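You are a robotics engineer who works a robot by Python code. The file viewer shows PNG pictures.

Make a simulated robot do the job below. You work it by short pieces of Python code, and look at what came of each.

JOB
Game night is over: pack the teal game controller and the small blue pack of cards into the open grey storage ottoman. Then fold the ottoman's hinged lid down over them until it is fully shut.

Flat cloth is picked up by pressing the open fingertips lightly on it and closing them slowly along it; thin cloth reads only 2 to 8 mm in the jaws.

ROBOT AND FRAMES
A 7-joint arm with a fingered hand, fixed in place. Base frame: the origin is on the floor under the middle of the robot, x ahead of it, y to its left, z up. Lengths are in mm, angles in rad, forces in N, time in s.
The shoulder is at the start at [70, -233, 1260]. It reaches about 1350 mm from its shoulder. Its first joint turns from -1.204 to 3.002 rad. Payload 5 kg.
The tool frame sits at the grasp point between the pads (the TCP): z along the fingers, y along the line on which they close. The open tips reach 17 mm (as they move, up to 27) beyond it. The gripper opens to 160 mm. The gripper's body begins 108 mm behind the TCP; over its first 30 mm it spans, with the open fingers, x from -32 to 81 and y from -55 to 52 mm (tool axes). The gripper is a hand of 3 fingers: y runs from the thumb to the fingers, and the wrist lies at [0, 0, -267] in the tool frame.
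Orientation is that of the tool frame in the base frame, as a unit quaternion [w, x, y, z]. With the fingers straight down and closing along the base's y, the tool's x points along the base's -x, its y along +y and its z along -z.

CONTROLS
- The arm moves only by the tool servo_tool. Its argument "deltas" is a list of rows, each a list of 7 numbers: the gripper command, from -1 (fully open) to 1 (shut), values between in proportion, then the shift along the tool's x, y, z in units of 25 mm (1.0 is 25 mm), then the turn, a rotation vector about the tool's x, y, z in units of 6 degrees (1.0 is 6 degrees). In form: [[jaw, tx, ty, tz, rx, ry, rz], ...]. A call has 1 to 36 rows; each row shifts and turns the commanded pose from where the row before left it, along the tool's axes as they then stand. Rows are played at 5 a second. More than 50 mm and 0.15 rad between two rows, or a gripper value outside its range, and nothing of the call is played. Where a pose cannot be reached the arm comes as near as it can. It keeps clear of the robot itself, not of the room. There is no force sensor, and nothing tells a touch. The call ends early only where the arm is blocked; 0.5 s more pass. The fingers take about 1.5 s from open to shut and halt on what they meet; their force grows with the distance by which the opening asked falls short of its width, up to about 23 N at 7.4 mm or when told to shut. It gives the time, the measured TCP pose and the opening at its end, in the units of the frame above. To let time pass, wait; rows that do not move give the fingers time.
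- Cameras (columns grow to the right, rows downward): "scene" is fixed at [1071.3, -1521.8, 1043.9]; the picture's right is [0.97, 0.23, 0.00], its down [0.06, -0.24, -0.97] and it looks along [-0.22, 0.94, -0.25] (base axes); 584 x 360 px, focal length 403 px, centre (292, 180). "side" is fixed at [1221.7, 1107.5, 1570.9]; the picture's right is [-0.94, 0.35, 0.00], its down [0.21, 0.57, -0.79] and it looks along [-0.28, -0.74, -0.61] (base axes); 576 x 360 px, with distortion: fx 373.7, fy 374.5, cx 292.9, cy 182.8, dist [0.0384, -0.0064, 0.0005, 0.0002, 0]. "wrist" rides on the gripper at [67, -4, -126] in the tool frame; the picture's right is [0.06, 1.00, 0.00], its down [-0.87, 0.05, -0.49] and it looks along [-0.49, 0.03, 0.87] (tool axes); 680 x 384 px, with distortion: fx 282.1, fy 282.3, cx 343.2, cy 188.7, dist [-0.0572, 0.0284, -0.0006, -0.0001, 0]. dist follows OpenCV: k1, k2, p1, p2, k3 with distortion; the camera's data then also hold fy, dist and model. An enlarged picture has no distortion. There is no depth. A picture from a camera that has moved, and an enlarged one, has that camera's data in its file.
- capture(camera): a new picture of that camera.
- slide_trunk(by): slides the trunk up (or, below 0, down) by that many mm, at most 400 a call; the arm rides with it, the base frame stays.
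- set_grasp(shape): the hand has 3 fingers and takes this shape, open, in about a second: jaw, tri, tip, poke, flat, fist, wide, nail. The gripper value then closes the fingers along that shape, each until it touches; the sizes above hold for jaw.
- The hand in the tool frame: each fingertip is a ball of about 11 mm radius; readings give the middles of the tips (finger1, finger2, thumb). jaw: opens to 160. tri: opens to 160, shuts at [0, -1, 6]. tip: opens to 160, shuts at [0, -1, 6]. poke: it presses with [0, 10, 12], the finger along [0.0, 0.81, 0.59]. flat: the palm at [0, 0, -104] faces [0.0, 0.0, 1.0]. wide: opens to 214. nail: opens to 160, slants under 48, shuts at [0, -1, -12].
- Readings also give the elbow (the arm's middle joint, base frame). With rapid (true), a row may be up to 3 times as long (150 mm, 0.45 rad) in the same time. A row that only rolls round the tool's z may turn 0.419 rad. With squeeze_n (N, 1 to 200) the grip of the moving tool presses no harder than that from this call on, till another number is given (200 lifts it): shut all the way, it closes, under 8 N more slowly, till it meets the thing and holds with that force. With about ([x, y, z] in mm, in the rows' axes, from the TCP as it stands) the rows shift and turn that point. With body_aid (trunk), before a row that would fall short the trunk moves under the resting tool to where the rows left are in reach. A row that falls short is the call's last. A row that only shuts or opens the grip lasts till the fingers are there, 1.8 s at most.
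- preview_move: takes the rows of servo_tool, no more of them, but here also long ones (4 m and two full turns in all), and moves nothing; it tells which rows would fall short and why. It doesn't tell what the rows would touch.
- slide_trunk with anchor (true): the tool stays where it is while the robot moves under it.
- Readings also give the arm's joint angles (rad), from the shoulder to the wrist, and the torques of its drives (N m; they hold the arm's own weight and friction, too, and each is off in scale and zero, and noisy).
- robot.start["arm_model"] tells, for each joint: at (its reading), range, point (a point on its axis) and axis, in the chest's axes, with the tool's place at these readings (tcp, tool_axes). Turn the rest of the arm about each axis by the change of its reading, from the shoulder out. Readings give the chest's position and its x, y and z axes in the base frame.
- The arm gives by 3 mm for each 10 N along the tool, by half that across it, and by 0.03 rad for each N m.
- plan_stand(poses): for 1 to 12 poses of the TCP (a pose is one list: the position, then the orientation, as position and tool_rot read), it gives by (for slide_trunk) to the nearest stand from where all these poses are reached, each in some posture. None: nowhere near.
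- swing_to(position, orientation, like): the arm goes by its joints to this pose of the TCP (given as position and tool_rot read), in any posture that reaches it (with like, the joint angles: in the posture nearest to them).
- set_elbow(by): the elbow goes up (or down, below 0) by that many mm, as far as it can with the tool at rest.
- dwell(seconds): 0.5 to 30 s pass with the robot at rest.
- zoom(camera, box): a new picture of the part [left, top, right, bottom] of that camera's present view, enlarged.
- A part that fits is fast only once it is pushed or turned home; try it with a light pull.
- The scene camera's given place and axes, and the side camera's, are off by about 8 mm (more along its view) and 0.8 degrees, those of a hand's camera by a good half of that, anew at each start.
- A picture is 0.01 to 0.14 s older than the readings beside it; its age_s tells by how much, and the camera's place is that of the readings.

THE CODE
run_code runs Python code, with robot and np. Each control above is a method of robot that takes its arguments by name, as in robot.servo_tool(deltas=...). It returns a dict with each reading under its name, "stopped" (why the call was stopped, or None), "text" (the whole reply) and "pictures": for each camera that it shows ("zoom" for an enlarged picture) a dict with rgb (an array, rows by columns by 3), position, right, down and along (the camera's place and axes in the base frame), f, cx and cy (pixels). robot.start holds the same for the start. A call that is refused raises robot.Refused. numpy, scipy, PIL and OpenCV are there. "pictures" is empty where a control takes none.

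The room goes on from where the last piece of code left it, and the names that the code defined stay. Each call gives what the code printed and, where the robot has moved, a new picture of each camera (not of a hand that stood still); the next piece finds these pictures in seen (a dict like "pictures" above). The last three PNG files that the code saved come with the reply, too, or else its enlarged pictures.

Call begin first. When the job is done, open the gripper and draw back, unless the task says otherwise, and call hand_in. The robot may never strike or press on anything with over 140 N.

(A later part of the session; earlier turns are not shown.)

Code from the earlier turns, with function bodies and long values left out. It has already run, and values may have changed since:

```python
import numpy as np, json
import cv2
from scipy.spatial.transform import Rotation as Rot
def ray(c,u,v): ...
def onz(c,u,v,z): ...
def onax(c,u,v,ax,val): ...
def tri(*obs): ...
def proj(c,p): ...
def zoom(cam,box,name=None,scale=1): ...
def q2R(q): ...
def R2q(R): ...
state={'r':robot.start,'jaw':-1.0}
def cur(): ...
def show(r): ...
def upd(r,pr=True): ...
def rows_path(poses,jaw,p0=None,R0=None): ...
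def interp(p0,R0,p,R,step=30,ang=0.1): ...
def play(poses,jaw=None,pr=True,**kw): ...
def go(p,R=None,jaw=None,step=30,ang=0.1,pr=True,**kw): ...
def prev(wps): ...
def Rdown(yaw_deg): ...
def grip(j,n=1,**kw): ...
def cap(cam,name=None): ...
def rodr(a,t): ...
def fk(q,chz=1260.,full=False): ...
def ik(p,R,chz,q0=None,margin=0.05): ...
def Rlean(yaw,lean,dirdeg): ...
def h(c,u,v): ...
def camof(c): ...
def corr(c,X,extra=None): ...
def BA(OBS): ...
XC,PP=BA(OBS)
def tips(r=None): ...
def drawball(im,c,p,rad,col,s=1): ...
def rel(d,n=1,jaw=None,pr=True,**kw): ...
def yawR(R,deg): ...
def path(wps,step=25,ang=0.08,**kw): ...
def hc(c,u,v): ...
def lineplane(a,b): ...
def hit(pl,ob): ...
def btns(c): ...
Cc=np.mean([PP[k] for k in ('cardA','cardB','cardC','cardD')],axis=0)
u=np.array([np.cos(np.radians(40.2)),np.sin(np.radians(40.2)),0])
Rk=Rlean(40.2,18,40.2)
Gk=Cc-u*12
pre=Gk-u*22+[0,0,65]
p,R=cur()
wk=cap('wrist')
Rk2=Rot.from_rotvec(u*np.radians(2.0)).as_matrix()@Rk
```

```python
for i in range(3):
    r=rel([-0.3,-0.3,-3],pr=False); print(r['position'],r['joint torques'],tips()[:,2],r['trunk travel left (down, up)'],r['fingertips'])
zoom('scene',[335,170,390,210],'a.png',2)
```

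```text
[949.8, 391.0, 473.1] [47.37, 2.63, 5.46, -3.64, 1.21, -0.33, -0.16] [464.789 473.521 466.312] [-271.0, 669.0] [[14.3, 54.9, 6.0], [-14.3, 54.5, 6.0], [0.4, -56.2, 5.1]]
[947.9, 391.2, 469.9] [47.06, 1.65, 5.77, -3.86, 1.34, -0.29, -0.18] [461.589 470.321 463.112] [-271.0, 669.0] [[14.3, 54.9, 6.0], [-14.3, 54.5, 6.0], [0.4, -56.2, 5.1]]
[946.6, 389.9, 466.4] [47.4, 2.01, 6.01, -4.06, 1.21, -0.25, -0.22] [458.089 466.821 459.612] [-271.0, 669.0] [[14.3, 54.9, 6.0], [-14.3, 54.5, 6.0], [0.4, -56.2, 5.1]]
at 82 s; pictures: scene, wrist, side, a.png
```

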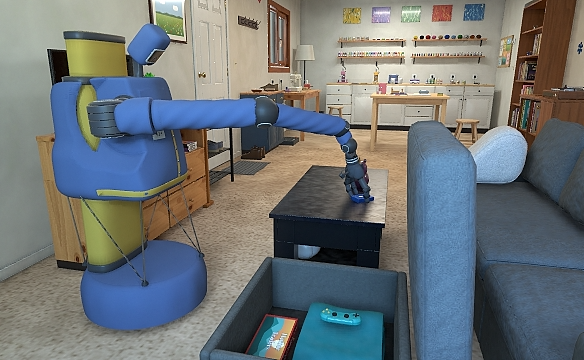

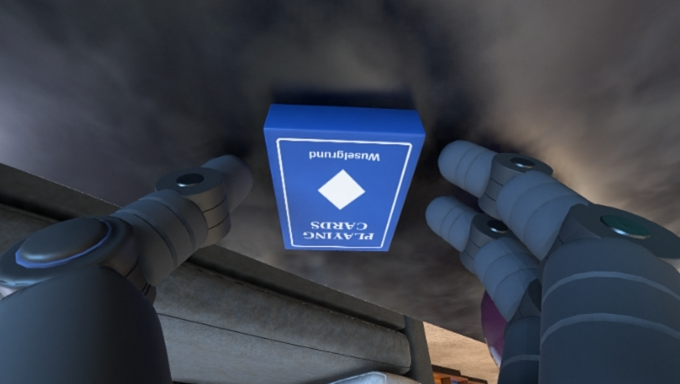

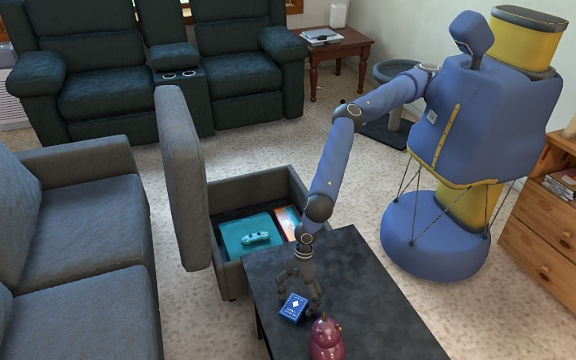

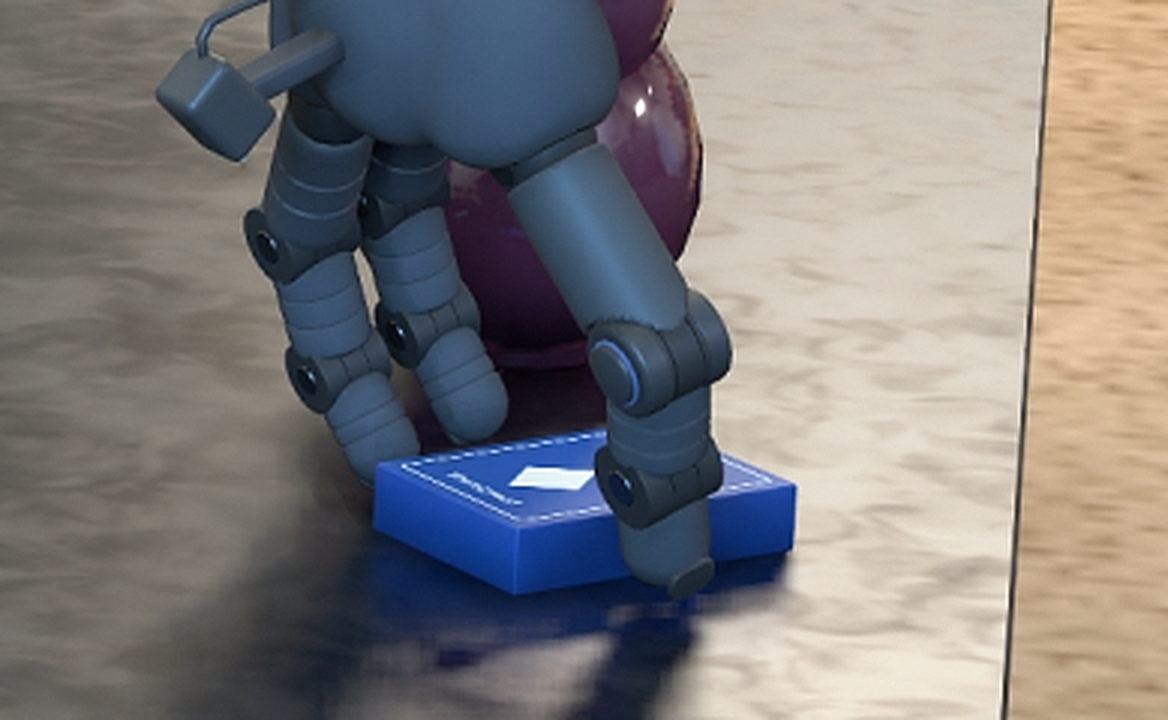

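```python
rel([0.5,0.5,-1],pr=False)
grip(0.08)
grip(1.0,squeeze_n=10); print(state['r']['fingertips'],tips())
grip(1.0,2)
zoom('scene',[335,170,390,210],'a.png',2)
```

```text
t 83.9 pos [946.6, 389.8, 466.0] q [0.137, -0.336, 0.929, 0.068] gap 74.3 stopped None
  joints [1.635, -0.356, -2.021, 0.695, -0.988, 0.29, 0.503] tq [47.81, 0.76, 5.85, -4.14, 1.27, -0.22, -0.2] elbow [585.6, -5.9, 896.0] trunk [-271.0, 669.0]
t 85.0 pos [946.4, 390.1, 466.3] q [0.137, -0.336, 0.929, 0.068] gap 62.0 stopped None
  joints [1.635, -0.356, -2.021, 0.695, -0.988, 0.291, 0.503] tq [46.98, 2.42, 5.51, -3.92, 1.05, -0.29, -0.29] elbow [585.6, -5.9, 896.0] trunk [-271.0, 669.0]
[[14.3, 43.0, 6.2], [-14.6, 41.6, 5.7], [0.5, -40.9, 5.0]] [[909.5   415.675 457.569]
 [931.581 432.01  466.68 ]
 [973.39  359.609 459.981]]
t 85.6 pos [946.3, 390.2, 466.2] q [0.138, -0.337, 0.929, 0.07] gap 61.1 stopped None
  joints [1.635, -0.356, -2.019, 0.695, -0.988, 0.29, 0.503] tq [46.59, 3.27, 5.34, -4.5, 0.92, -0.35, -0.17] elbow [585.6, -5.9, 896.0] trunk [-271.0, 669.0]
at 86 s; pictures: scene, wrist, side, a.png
```

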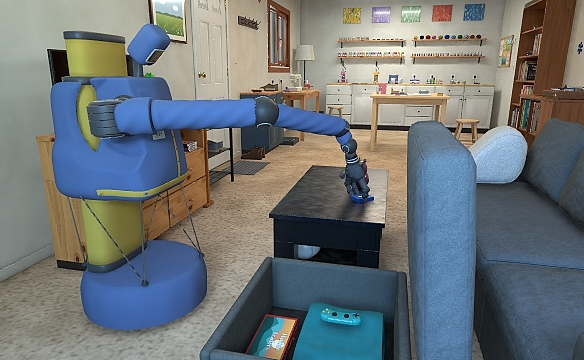

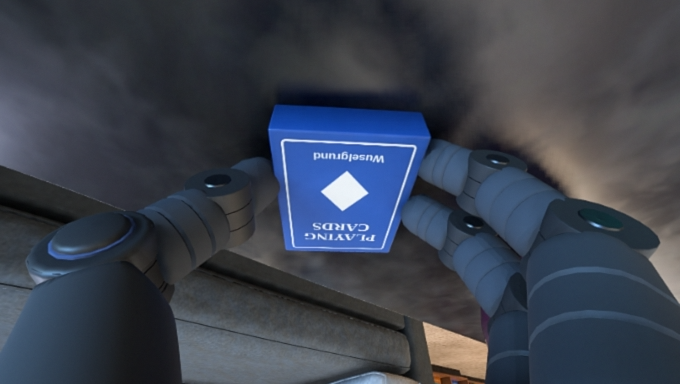

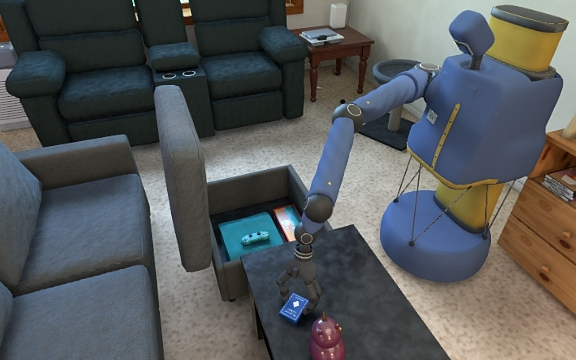

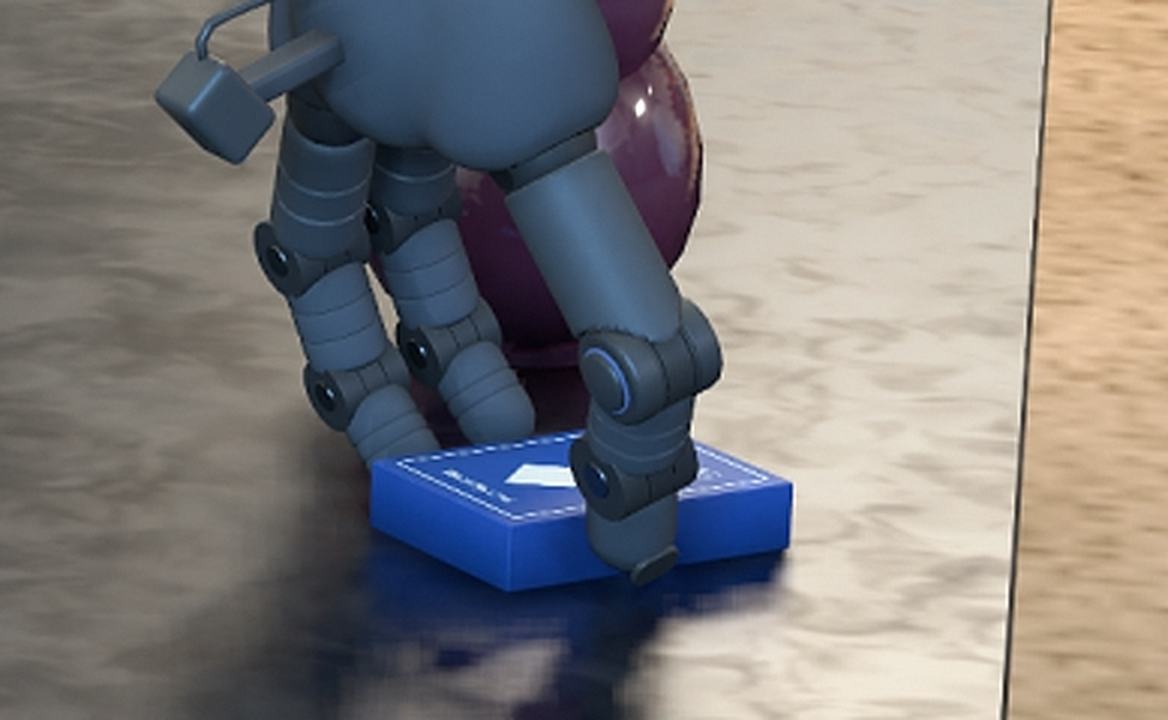

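```python
p,Rg2=cur(); zg2=p[2]
rel([-4,-3,16],n=5)
upd(robot.dwell(seconds=1.5))
print(state['r']['fingertips'])
zoom('scene',[335,170,390,210],'a.png',2)
```

```text
t 87.0 pos [944.7, 388.1, 481.1] q [0.14, -0.336, 0.929, 0.068] gap 57.4 stopped None
  joints [1.656, -0.339, -2.0, 0.737, -1.0, 0.276, 0.517] tq [48.09, 2.06, 5.97, -3.78, 1.19, -0.26, -0.21] elbow [585.7, -15.7, 909.2] trunk [-271.0, 669.0]
t 88.5 pos [944.7, 388.2, 481.2] q [0.14, -0.336, 0.929, 0.068] gap 56.9 stopped None
  joints [1.656, -0.339, -2.0, 0.737, -1.0, 0.278, 0.515] tq [47.81, 2.69, 6.36, -3.98, 1.17, -0.22, -0.1] elbow [589.0, -12.4, 911.5] trunk [-271.0, 669.0]
[[14.7, 43.7, 7.0], [-14.7, 36.4, 5.8], [-0.8, -39.8, 5.2]]
at 89 s; pictures: scene, wrist, side, a.png
```

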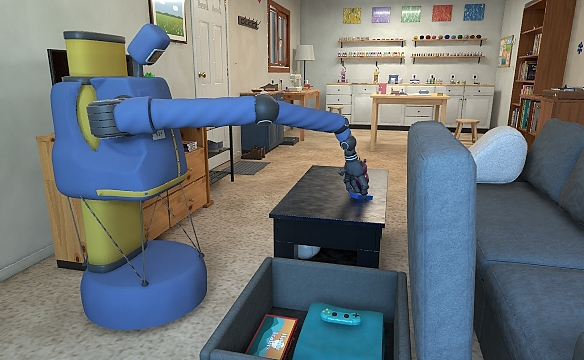

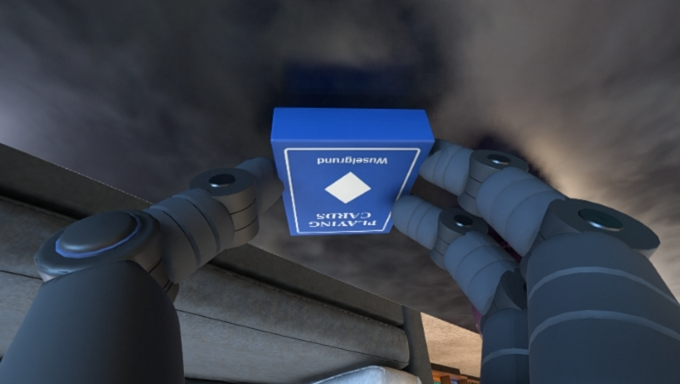

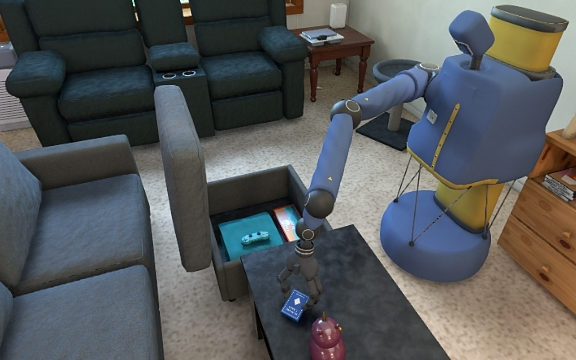

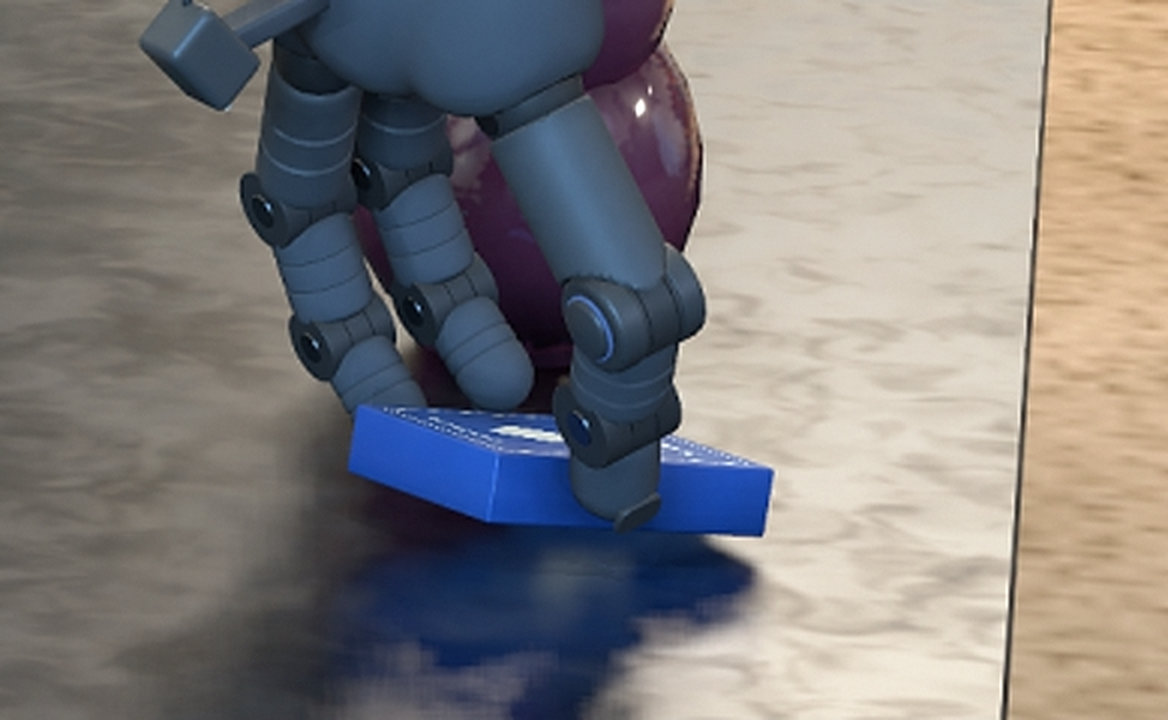

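```python
tgt=np.array([820,275,467.])
print([round(float(ik(tgt,Rlean(40,l,40),880,margin=0.03)[1]),1) for l in (0,3,6)])
p,R=cur()
go([p[0]-3,p[1]-2,469.5],R,step=4)
print(state['r']['fingertips'])
p,R=cur()
play([(p+(np.array([822,280,469.5])-p)*s,R) for s in np.linspace(0,1,19)[1:]])
print(state['r']['fingertips'],tips())
zoom('scene',[310,180,365,220],'a.png',2)
```

```text
[0.0, 0.0, 0.0]
t 89.7 pos [941.3, 384.8, 471.9] q [0.142, -0.336, 0.928, 0.071] gap 57.3 stopped None
  joints [1.648, -0.325, -1.995, 0.759, -0.988, 0.257, 0.52] tq [44.64, 1.59, 4.88, -2.94, 0.76, -0.24, -0.32] elbow [591.6, -24.9, 903.8] trunk [-271.0, 669.0]
[[14.7, 43.7, 7.0], [-14.7, 36.4, 5.8], [-0.8, -39.8, 5.2]]
t 93.8 pos [823.2, 282.4, 473.2] q [0.143, -0.333, 0.929, 0.075] gap 57.2 stopped None
  joints [1.695, -0.009, -1.906, 1.419, -0.99, -0.021, 0.764] tq [40.11, 1.55, 7.06, 1.43, -0.88, 0.38, -0.37] elbow [626.4, -190.2, 941.6] trunk [-271.0, 669.0]
[[14.7, 43.7, 7.0], [-14.7, 36.4, 5.8], [-0.8, -39.8, 5.2]] [[785.896 308.779 463.853]
 [811.988 320.458 473.948]
 [850.39  253.572 466.768]]
at 94 s; pictures: scene, wrist, side, a.png
```

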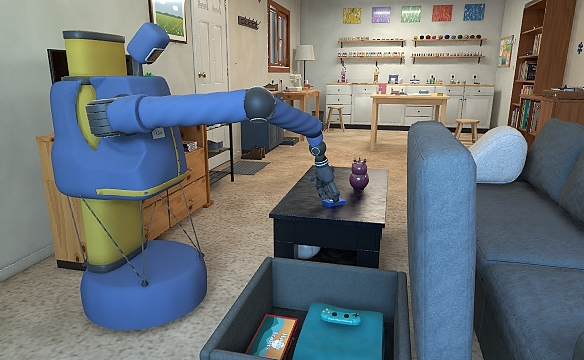

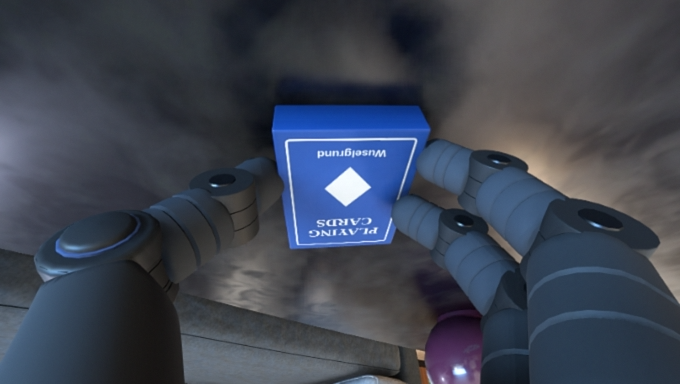

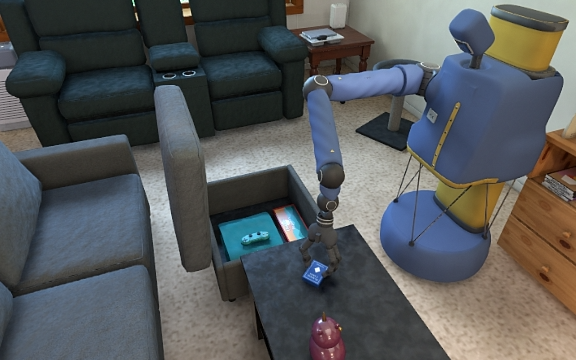

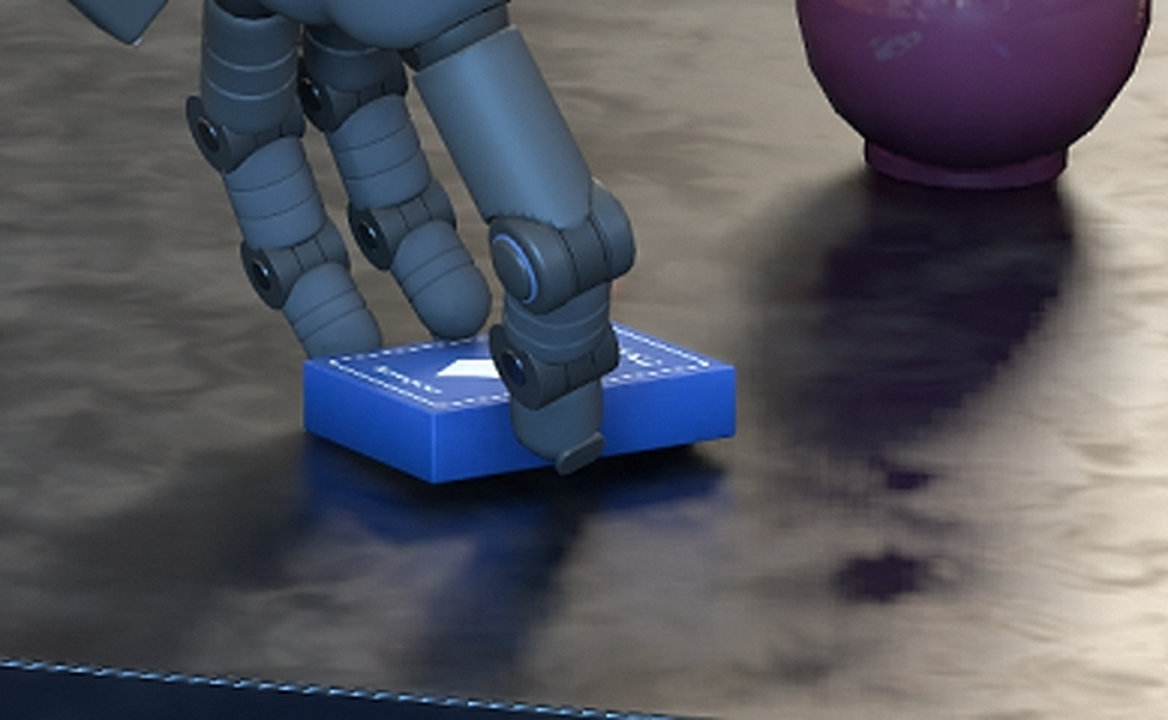

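```python
grip(0.1);grip(-0.12)
p,R=cur()
go(p+[-5,-5,45],R,step=12)
go([825,283,530],Rlean(40,1,40),step=15,ang=0.07)
zk=zoom('wrist',[240,0,460,160],'a.png',2)
zoom('scene',[310,180,365,220],'b.png',2)
```

```text
t 95.7 pos [822.0, 282.0, 467.9] q [0.139, -0.336, 0.929, 0.07] gap 72.2 stopped None
  joints [1.695, -0.016, -1.911, 1.41, -0.997, -0.014, 0.759] tq [45.12, 1.73, 10.86, -1.86, 1.02, -0.33, -0.2] elbow [628.8, -192.0, 938.8] trunk [-271.0, 669.0]
t 96.5 pos [822.1, 281.9, 467.9] q [0.139, -0.336, 0.929, 0.07] gap 89.0 stopped None
  joints [1.695, -0.016, -1.911, 1.41, -0.997, -0.016, 0.759] tq [46.11, 2.44, 10.49, -1.1, 1.14, -0.35, -0.22] elbow [628.8, -192.0, 938.8] trunk [-271.0, 669.0]
t 97.7 pos [816.6, 277.1, 511.5] q [0.14, -0.336, 0.929, 0.071] gap 89.1 stopped None
  joints [1.752, 0.005, -1.887, 1.457, -1.026, 0.019, 0.791] tq [44.59, 3.08, 10.39, -1.61, 1.02, -0.21, -0.2] elbow [626.5, -198.8, 971.8] trunk [-271.0, 669.0]
t 99.8 pos [826.3, 283.8, 530.4] q [0.009, -0.342, 0.94, 0.003] gap 89.1 stopped None
  joints [1.791, -0.201, -1.948, 1.098, -1.271, 0.367, 0.621] tq [45.69, 6.13, 8.36, -2.76, 0.25, -0.08, -0.26] elbow [602.8, -82.9, 986.2] trunk [-271.0, 669.0]
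at 100 s; pictures: scene, wrist, side, a.png, b.png
```

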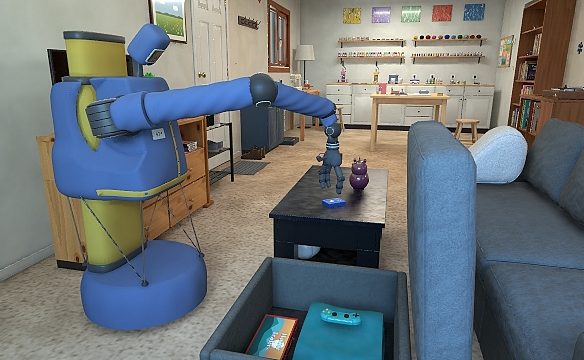

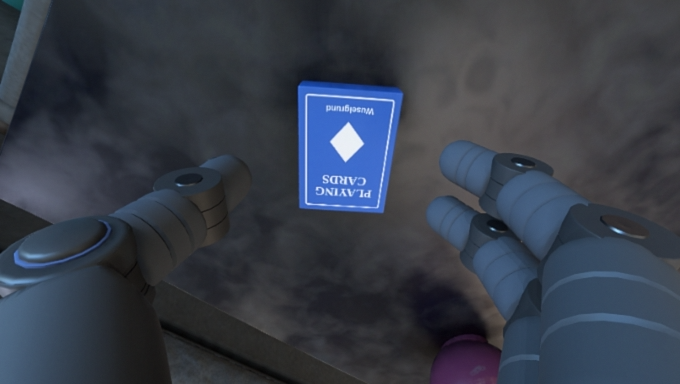

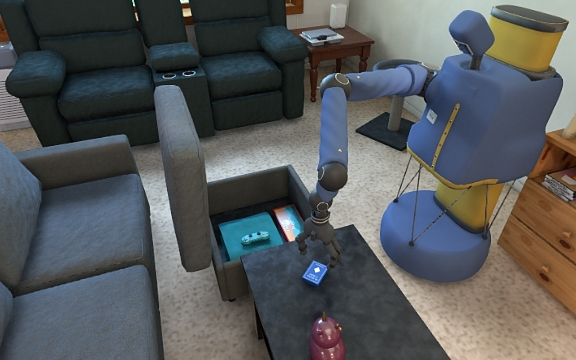

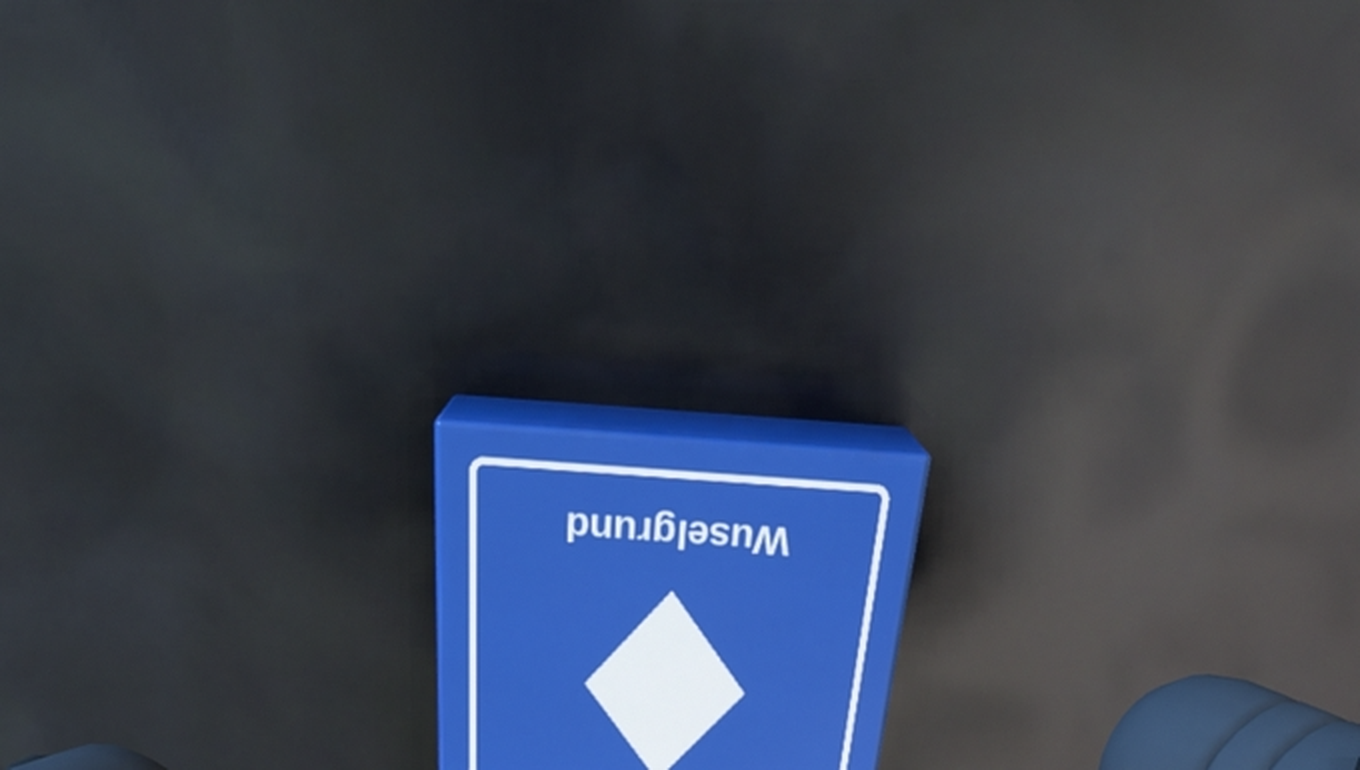

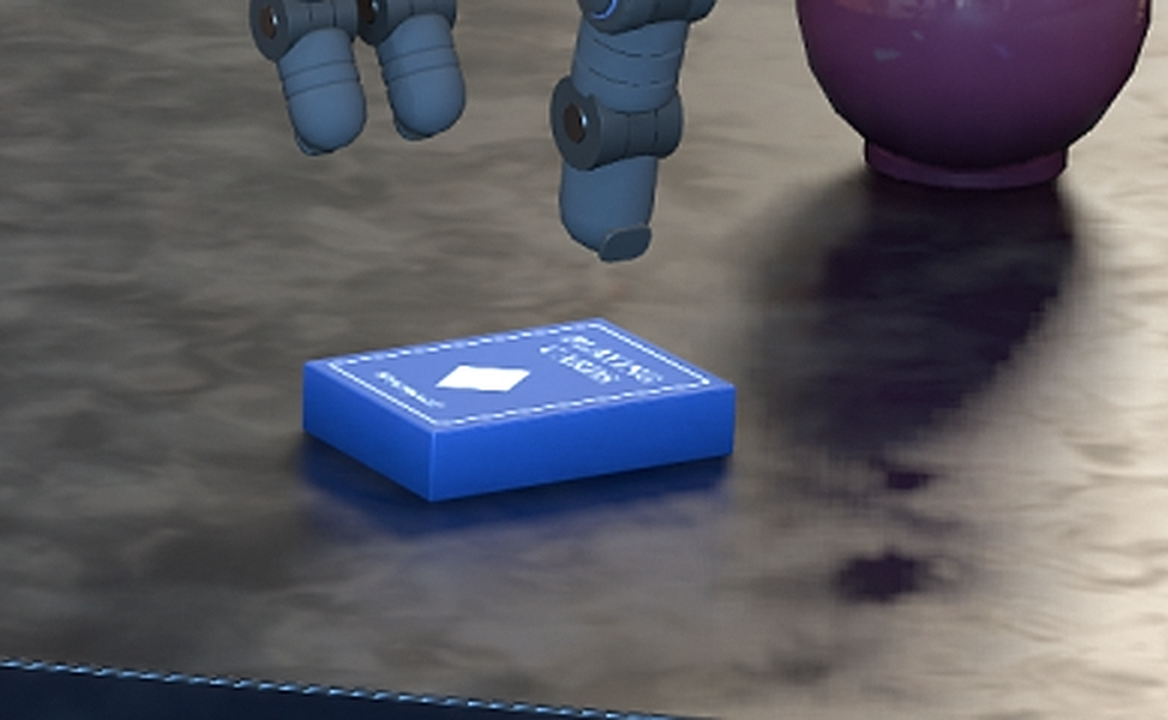

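```python
wk=corr(seen['wrist'],XC)
cs=np.array([onz(wk,*uv,467) for uv in ((298,86),(403,93),(383,212),(300,208))]); print(cs)
C2=cs.mean(0); d=(cs[2]+cs[3]-cs[0]-cs[1]); yaw=np.degrees(np.arctan2(d[1],d[0])); print(C2,yaw,np.linalg.norm(cs[0]-cs[1]),np.linalg.norm(d)/2)
Rv=Rlean(yaw,0,yaw)
g=C2.copy(); g[2]=463.5
prev([(g,Rv)])
go(g+[0,0,30],Rv,step=15); go(g+[0,0,6],Rv,step=6)
print(tips())
```

```text
[[820.645 240.37  467.   ]
 [778.995 290.573 467.   ]
 [848.749 347.817 467.   ]
 [890.265 298.346 467.   ]]
[834.663 294.276 467.   ] 39.58014832066215 65.23137899072003 90.41650916176047
every row is in reach
fingertips at the last pose, as now bent (base frame): [[787.0, 326.0, 457.0], [810.0, 345.0, 457.0], [870.0, 249.0, 459.0]]
t 100.8 pos [832.1, 291.3, 492.7] q [-0.003, -0.337, 0.941, 0.002] gap 89.1 stopped None
  joints [1.742, -0.248, -1.984, 1.002, -1.269, 0.384, 0.586] tq [46.75, 4.62, 8.12, -3.31, 0.24, -0.07, -0.09] elbow [601.9, -61.6, 956.3] trunk [-271.0, 669.0]
t 101.9 pos [835.7, 296.3, 471.8] q [0.001, -0.338, 0.941, -0.004] gap 89.1 stopped None
  joints [1.717, -0.271, -2.016, 0.976, -1.243, 0.374, 0.588] tq [46.73, 4.9, 7.56, -3.16, 0.23, -0.22, -0.13] elbow [599.8, -51.9, 942.3] trunk [-271.0, 669.0]
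[[789.063 328.788 463.963]
 [812.391 349.067 464.031]
 [872.566 252.384 467.57 ]]
at 102 s; pictures: scene, wrist, side
```

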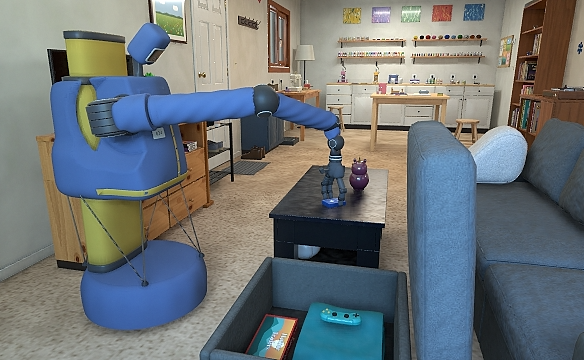

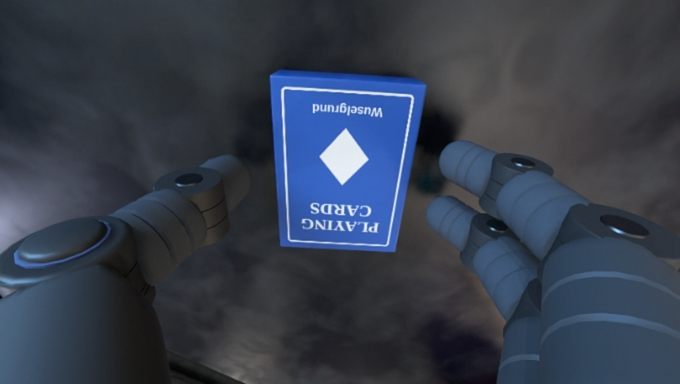

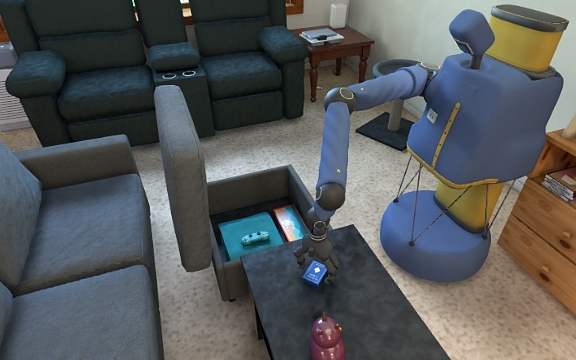

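```python
p,R=cur()
R2=Rot.from_rotvec(u*np.radians(1.2)).as_matrix()@R
r=play([(p+[-0.3,-0.5,-3.5],R2)],pr=False); print(r['position'],r['joint torques'],tips()[:,2])
for i in range(2):
    dz=min(3,tips()[:,2].min()-457.3)
    if dz>0.7:
        r=rel([0,0,-dz],pr=False); print(r['position'],r['joint torques'],tips()[:,2])
grip(0.08)
grip(1.0,squeeze_n=12); grip(1.0,2); print(state['r']['fingertips'],tips())
zoom('scene',[310,180,365,220],'a.png',2)
```

```text
[835.0, 295.1, 468.7] [47.07, 3.91, 7.77, -3.1, 0.34, -0.04, -0.23] [462.094 462.018 463.264]
[835.1, 296.1, 464.7] [46.51, 3.94, 7.57, -2.74, 0.34, -0.1, -0.17] [458.214 458.24  459.089]
[835.1, 296.0, 465.0] [46.28, 4.23, 7.01, -2.56, 0.2, -0.14, -0.32] [458.355 458.417 459.536]
t 104.3 pos [835.1, 296.0, 465.0] q [-0.003, -0.338, 0.941, 0.006] gap 74.5 stopped None
  joints [1.705, -0.264, -2.012, 0.972, -1.234, 0.379, 0.581] tq [46.36, 3.82, 7.07, -2.84, 0.34, -0.1, -0.34] elbow [600.4, -57.2, 939.4] trunk [-271.0, 669.0]
t 105.6 pos [835.1, 296.1, 464.6] q [-0.003, -0.338, 0.941, 0.006] gap 61.0 stopped None
  joints [1.705, -0.264, -2.012, 0.972, -1.234, 0.379, 0.581] tq [46.46, 4.15, 7.78, -3.34, 0.21, -0.12, -0.18] elbow [600.4, -57.2, 939.4] trunk [-271.0, 669.0]
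t 106.1 pos [835.1, 296.1, 464.9] q [-0.003, -0.338, 0.941, 0.006] gap 60.6 stopped None
  joints [1.705, -0.264, -2.011, 0.972, -1.234, 0.379, 0.581] tq [46.0, 4.17, 7.7, -3.72, 0.21, 0.01, -0.24] elbow [600.4, -57.2, 939.4] trunk [-271.0, 669.0]
[[14.5, 41.0, 7.0], [-15.1, 40.9, 6.6], [0.3, -41.6, 5.5]] [[797.761 318.565 458.47 ]
 [820.663 337.319 458.821]
 [861.282 263.87  458.847]]
at 106 s; pictures: scene, wrist, side, a.png
```

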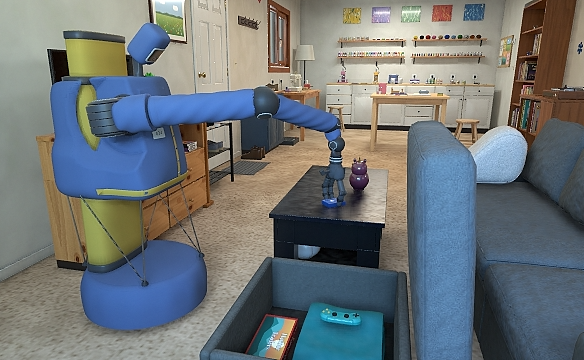

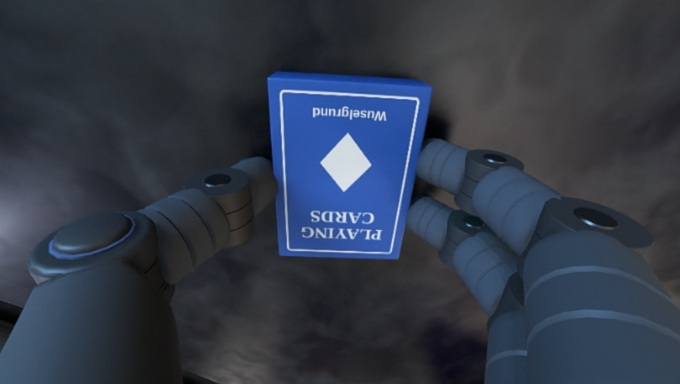

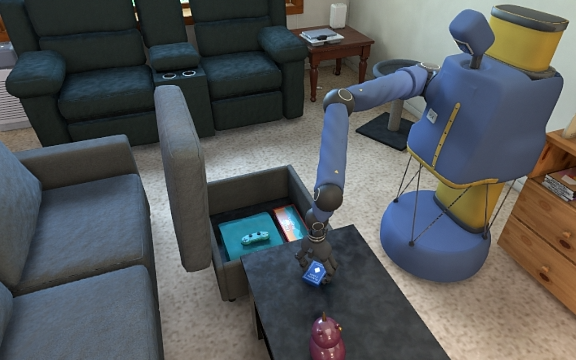

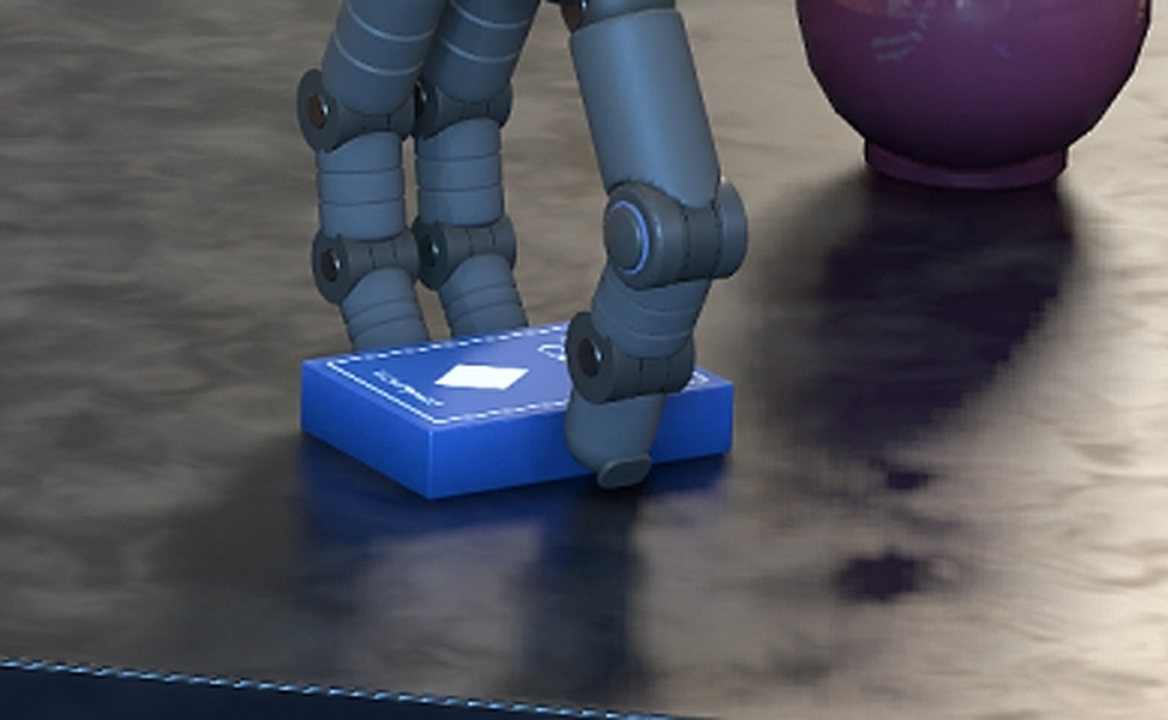

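```python
rel([0,0,20],n=5)
upd(robot.dwell(seconds=2)); print(state['r']['fingertips'])
zoom('scene',[310,180,365,220],'a.png',2)
```

```text
t 107.5 pos [834.4, 294.7, 483.6] q [-0.003, -0.338, 0.941, 0.006] gap 60.2 stopped None
  joints [1.728, -0.257, -1.997, 0.984, -1.25, 0.387, 0.583] tq [46.86, 4.04, 7.11, -3.46, 0.13, -0.01, -0.16] elbow [599.7, -58.5, 950.5] trunk [-271.0, 669.0]
t 109.5 pos [834.4, 294.8, 483.3] q [-0.003, -0.338, 0.941, 0.006] gap 60.2 stopped None
  joints [1.728, -0.257, -1.997, 0.983, -1.25, 0.387, 0.581] tq [46.59, 4.87, 7.44, -3.72, 0.3, -0.06, -0.16] elbow [599.7, -58.5, 950.5] trunk [-271.0, 669.0]
[[14.5, 41.0, 7.0], [-14.8, 42.3, 7.3], [0.3, -41.6, 5.5]]
at 110 s; pictures: scene, wrist, side, a.png
```

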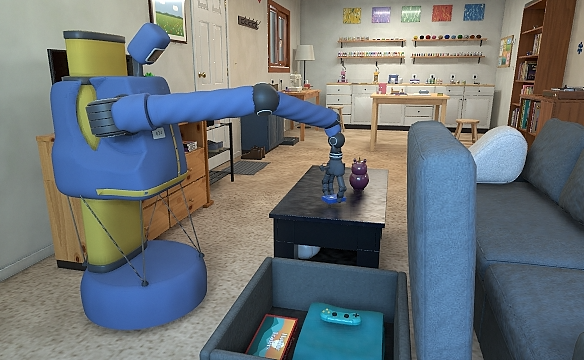

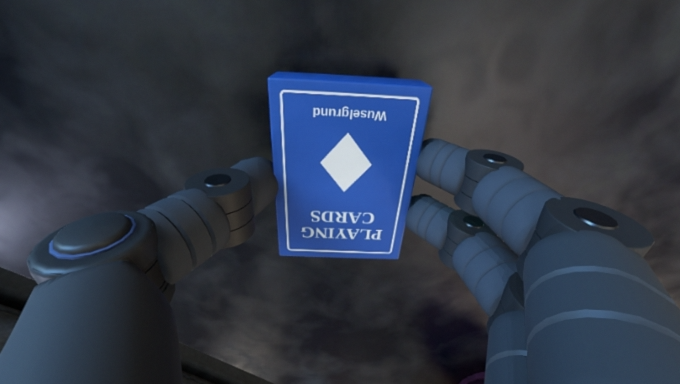

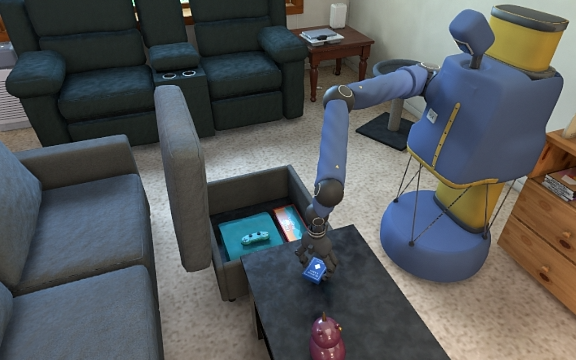

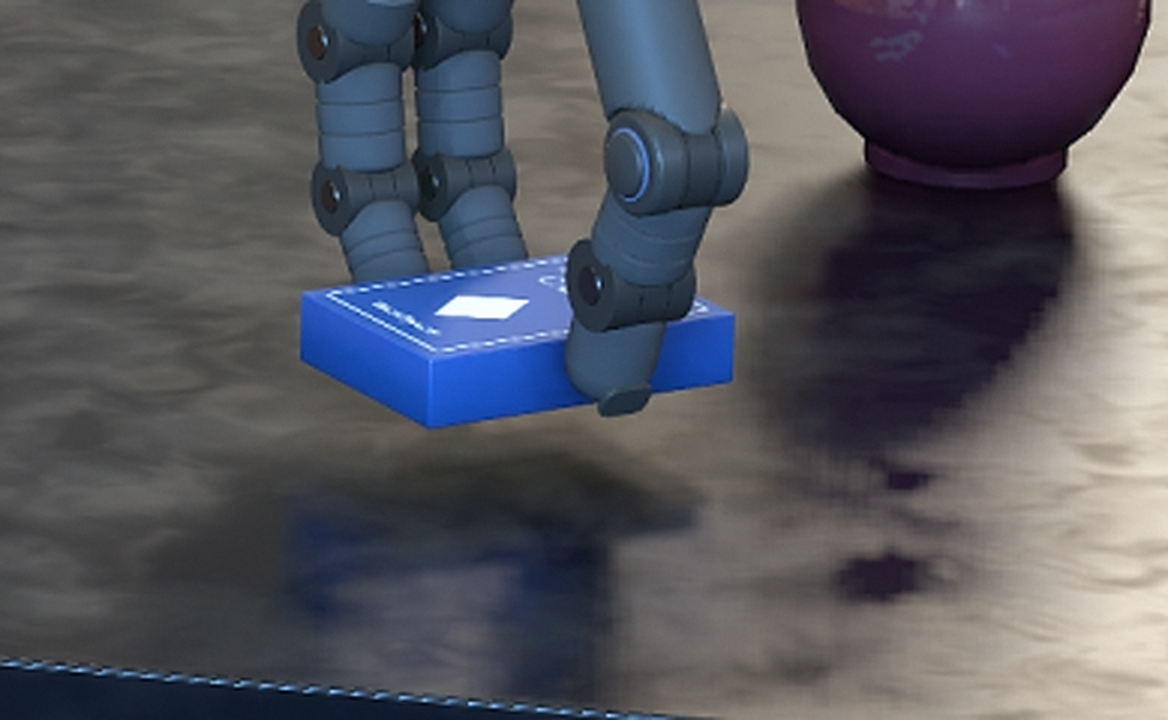

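```python
p,Rg=cur()
Rp=yawR(Rg,-39.6)
wps=[([830,270,550],Rg),([840,50,550],yawR(Rg,-20)),([880,-250,480],Rp),([925,-332,330],Rp),([925,-332,215],Rp)]
prev(wps)
path(wps,step=22)
zoom('scene',[290,290,390,360],'a.png',2)
```

```text
every row is in reach
fingertips at the last pose, as now bent (base frame): [[914.0, -289.0, 208.0], [944.0, -288.0, 208.0], [929.0, -372.0, 209.0]]
t 120.1 pos [929.1, -329.1, 213.0] q [-0.002, 0.001, 1.0, 0.008] gap 60.7 stopped None
  joints [1.461, 0.469, -2.14, 1.021, -0.972, 0.229, 0.651] tq [48.24, 1.75, 7.64, -2.09, 0.29, 0.06, -0.21] elbow [581.5, -457.8, 802.7] trunk [-271.0, 669.0]
at 120 s; pictures: scene, wrist, side, a.png
```

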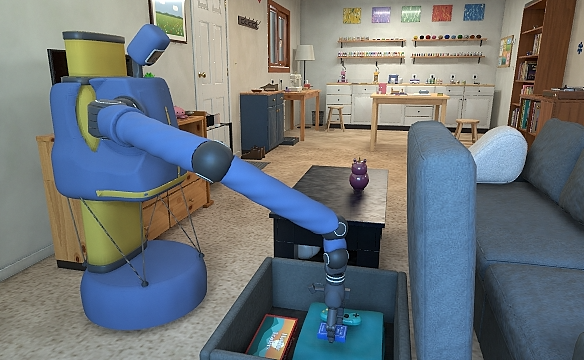

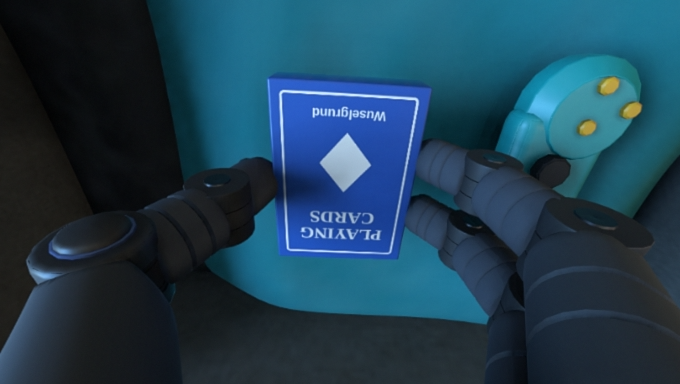

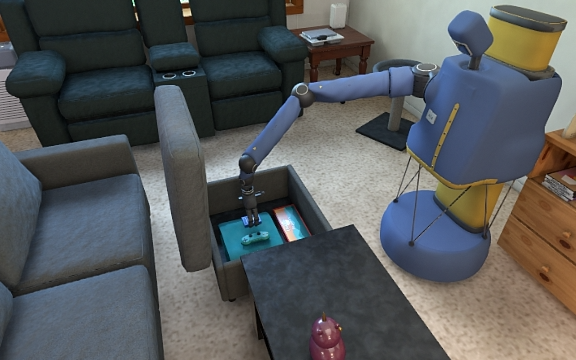

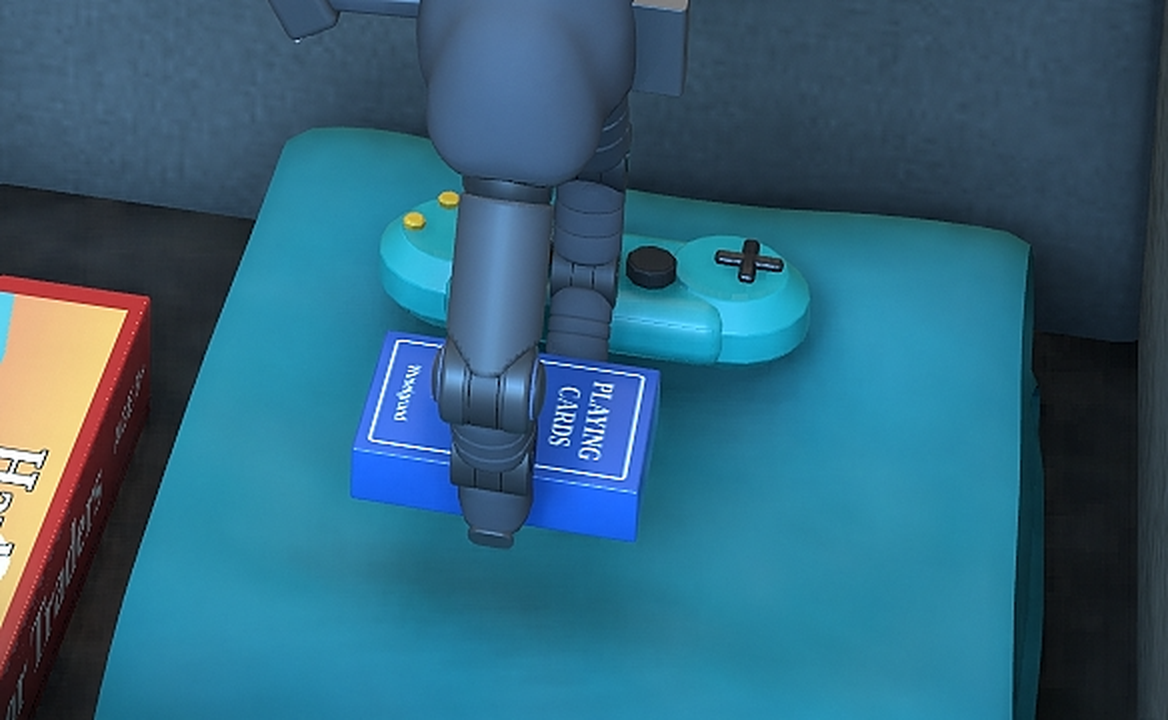

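```python
p,R=cur()
R2=Rot.from_rotvec([np.radians(2),0,0]).as_matrix()@R
r=go([929,-337,197],R2,step=6)
base=None
for i in range(8):
    r=rel([0,0,-3.5],pr=False); tq=np.array(r['joint torques']); print(r['position'],tq,r['trunk travel left (down, up)'],r['fingertips'])
    if base is None: base=tq
    if base[0]-tq[0]>2.2 or r['position'][2]<172: break
zoom('scene',[290,290,390,360],'a.png',2)
```

```text
t 121.2 pos [927.6, -336.8, 198.8] q [0.001, 0.001, 1.0, 0.026] gap 60.7 stopped None
  joints [1.435, 0.478, -2.145, 0.997, -0.925, 0.255, 0.634] tq [49.07, 2.7, 6.44, -1.79, 0.42, -0.04, -0.23] elbow [574.9, -463.9, 791.4] trunk [-271.0, 669.0]
[927.9, -337.4, 194.1] [49.59  1.91  6.85 -1.74  0.4  -0.1  -0.24] [-271.0, 669.0] [[14.5, 41.0, 7.0], [-14.9, 40.3, 6.8], [0.3, -41.6, 5.5]]
[927.6, -339.4, 191.7] [46.79  2.93  6.14 -0.87  0.26 -0.09 -0.24] [-271.0, 669.0] [[14.5, 41.0, 7.0], [-14.9, 40.3, 6.8], [0.3, -41.6, 5.5]]
at 122 s; pictures: scene, wrist, side, a.png
```

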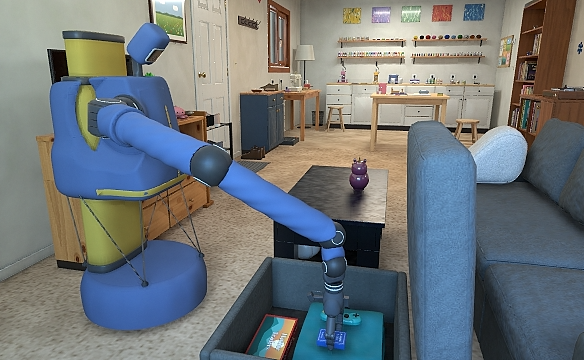

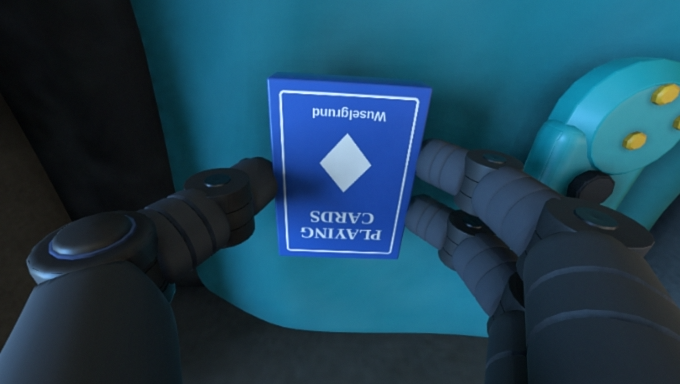

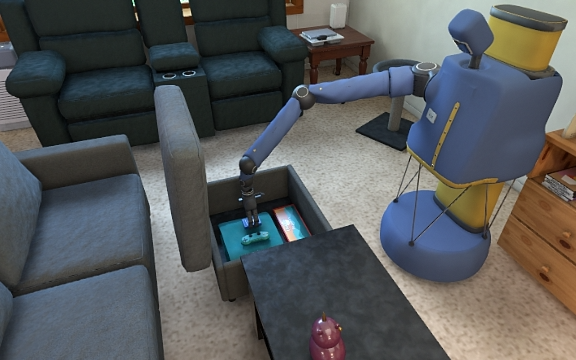

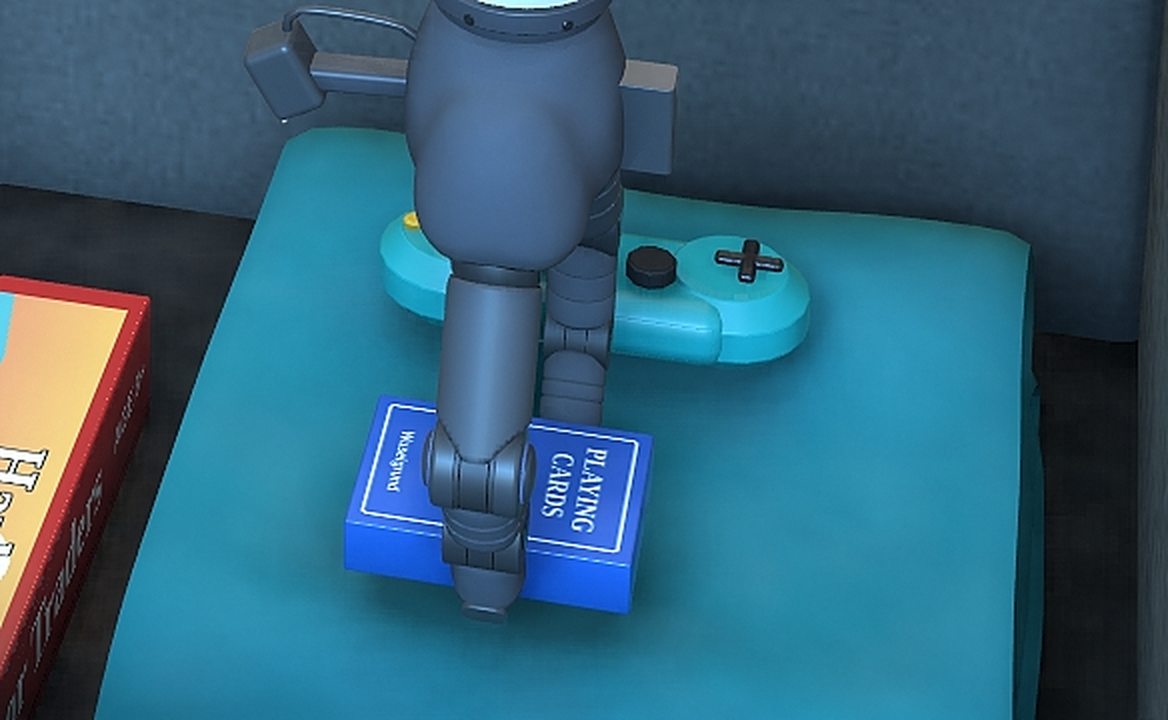

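```python
za0=zoom('scene',[290,290,390,360])
p,R=cur()
r=play([(p+[0,0,-3.5],Rot.from_rotvec([np.radians(-1.5),0,0]).as_matrix()@R)]); 
za1=zoom('scene',[290,290,390,360],'a.png',2)
def shift(a,b,box):
    x0,y0,x1,y1=box; A=cv2.cvtColor(a['rgb'],cv2.COLOR_RGB2GRAY)[y0:y1,x0:x1].astype(np.float32);B=cv2.cvtColor(b['rgb'],cv2.COLOR_RGB2GRAY)[y0:y1,x0:x1].astype(np.float32)
    return cv2.phaseCorrelate(A,B)
print(shift(za0,za1,(345,105,410,165)))
```

```text
t 122.8 pos [928.0, -337.9, 190.3] q [0.001, 0.001, 1.0, 0.011] gap 60.3 stopped None
  joints [1.424, 0.461, -2.152, 0.977, -0.93, 0.241, 0.635] tq [46.33, 2.3, 6.31, -0.92, 0.26, -0.06, -0.2] elbow [574.7, -457.1, 787.5] trunk [-271.0, 669.0]
((-0.16123900968042193, 2.288097111937656), 0.5956870414592602)
at 123 s; pictures: scene, wrist, side, a.png
```

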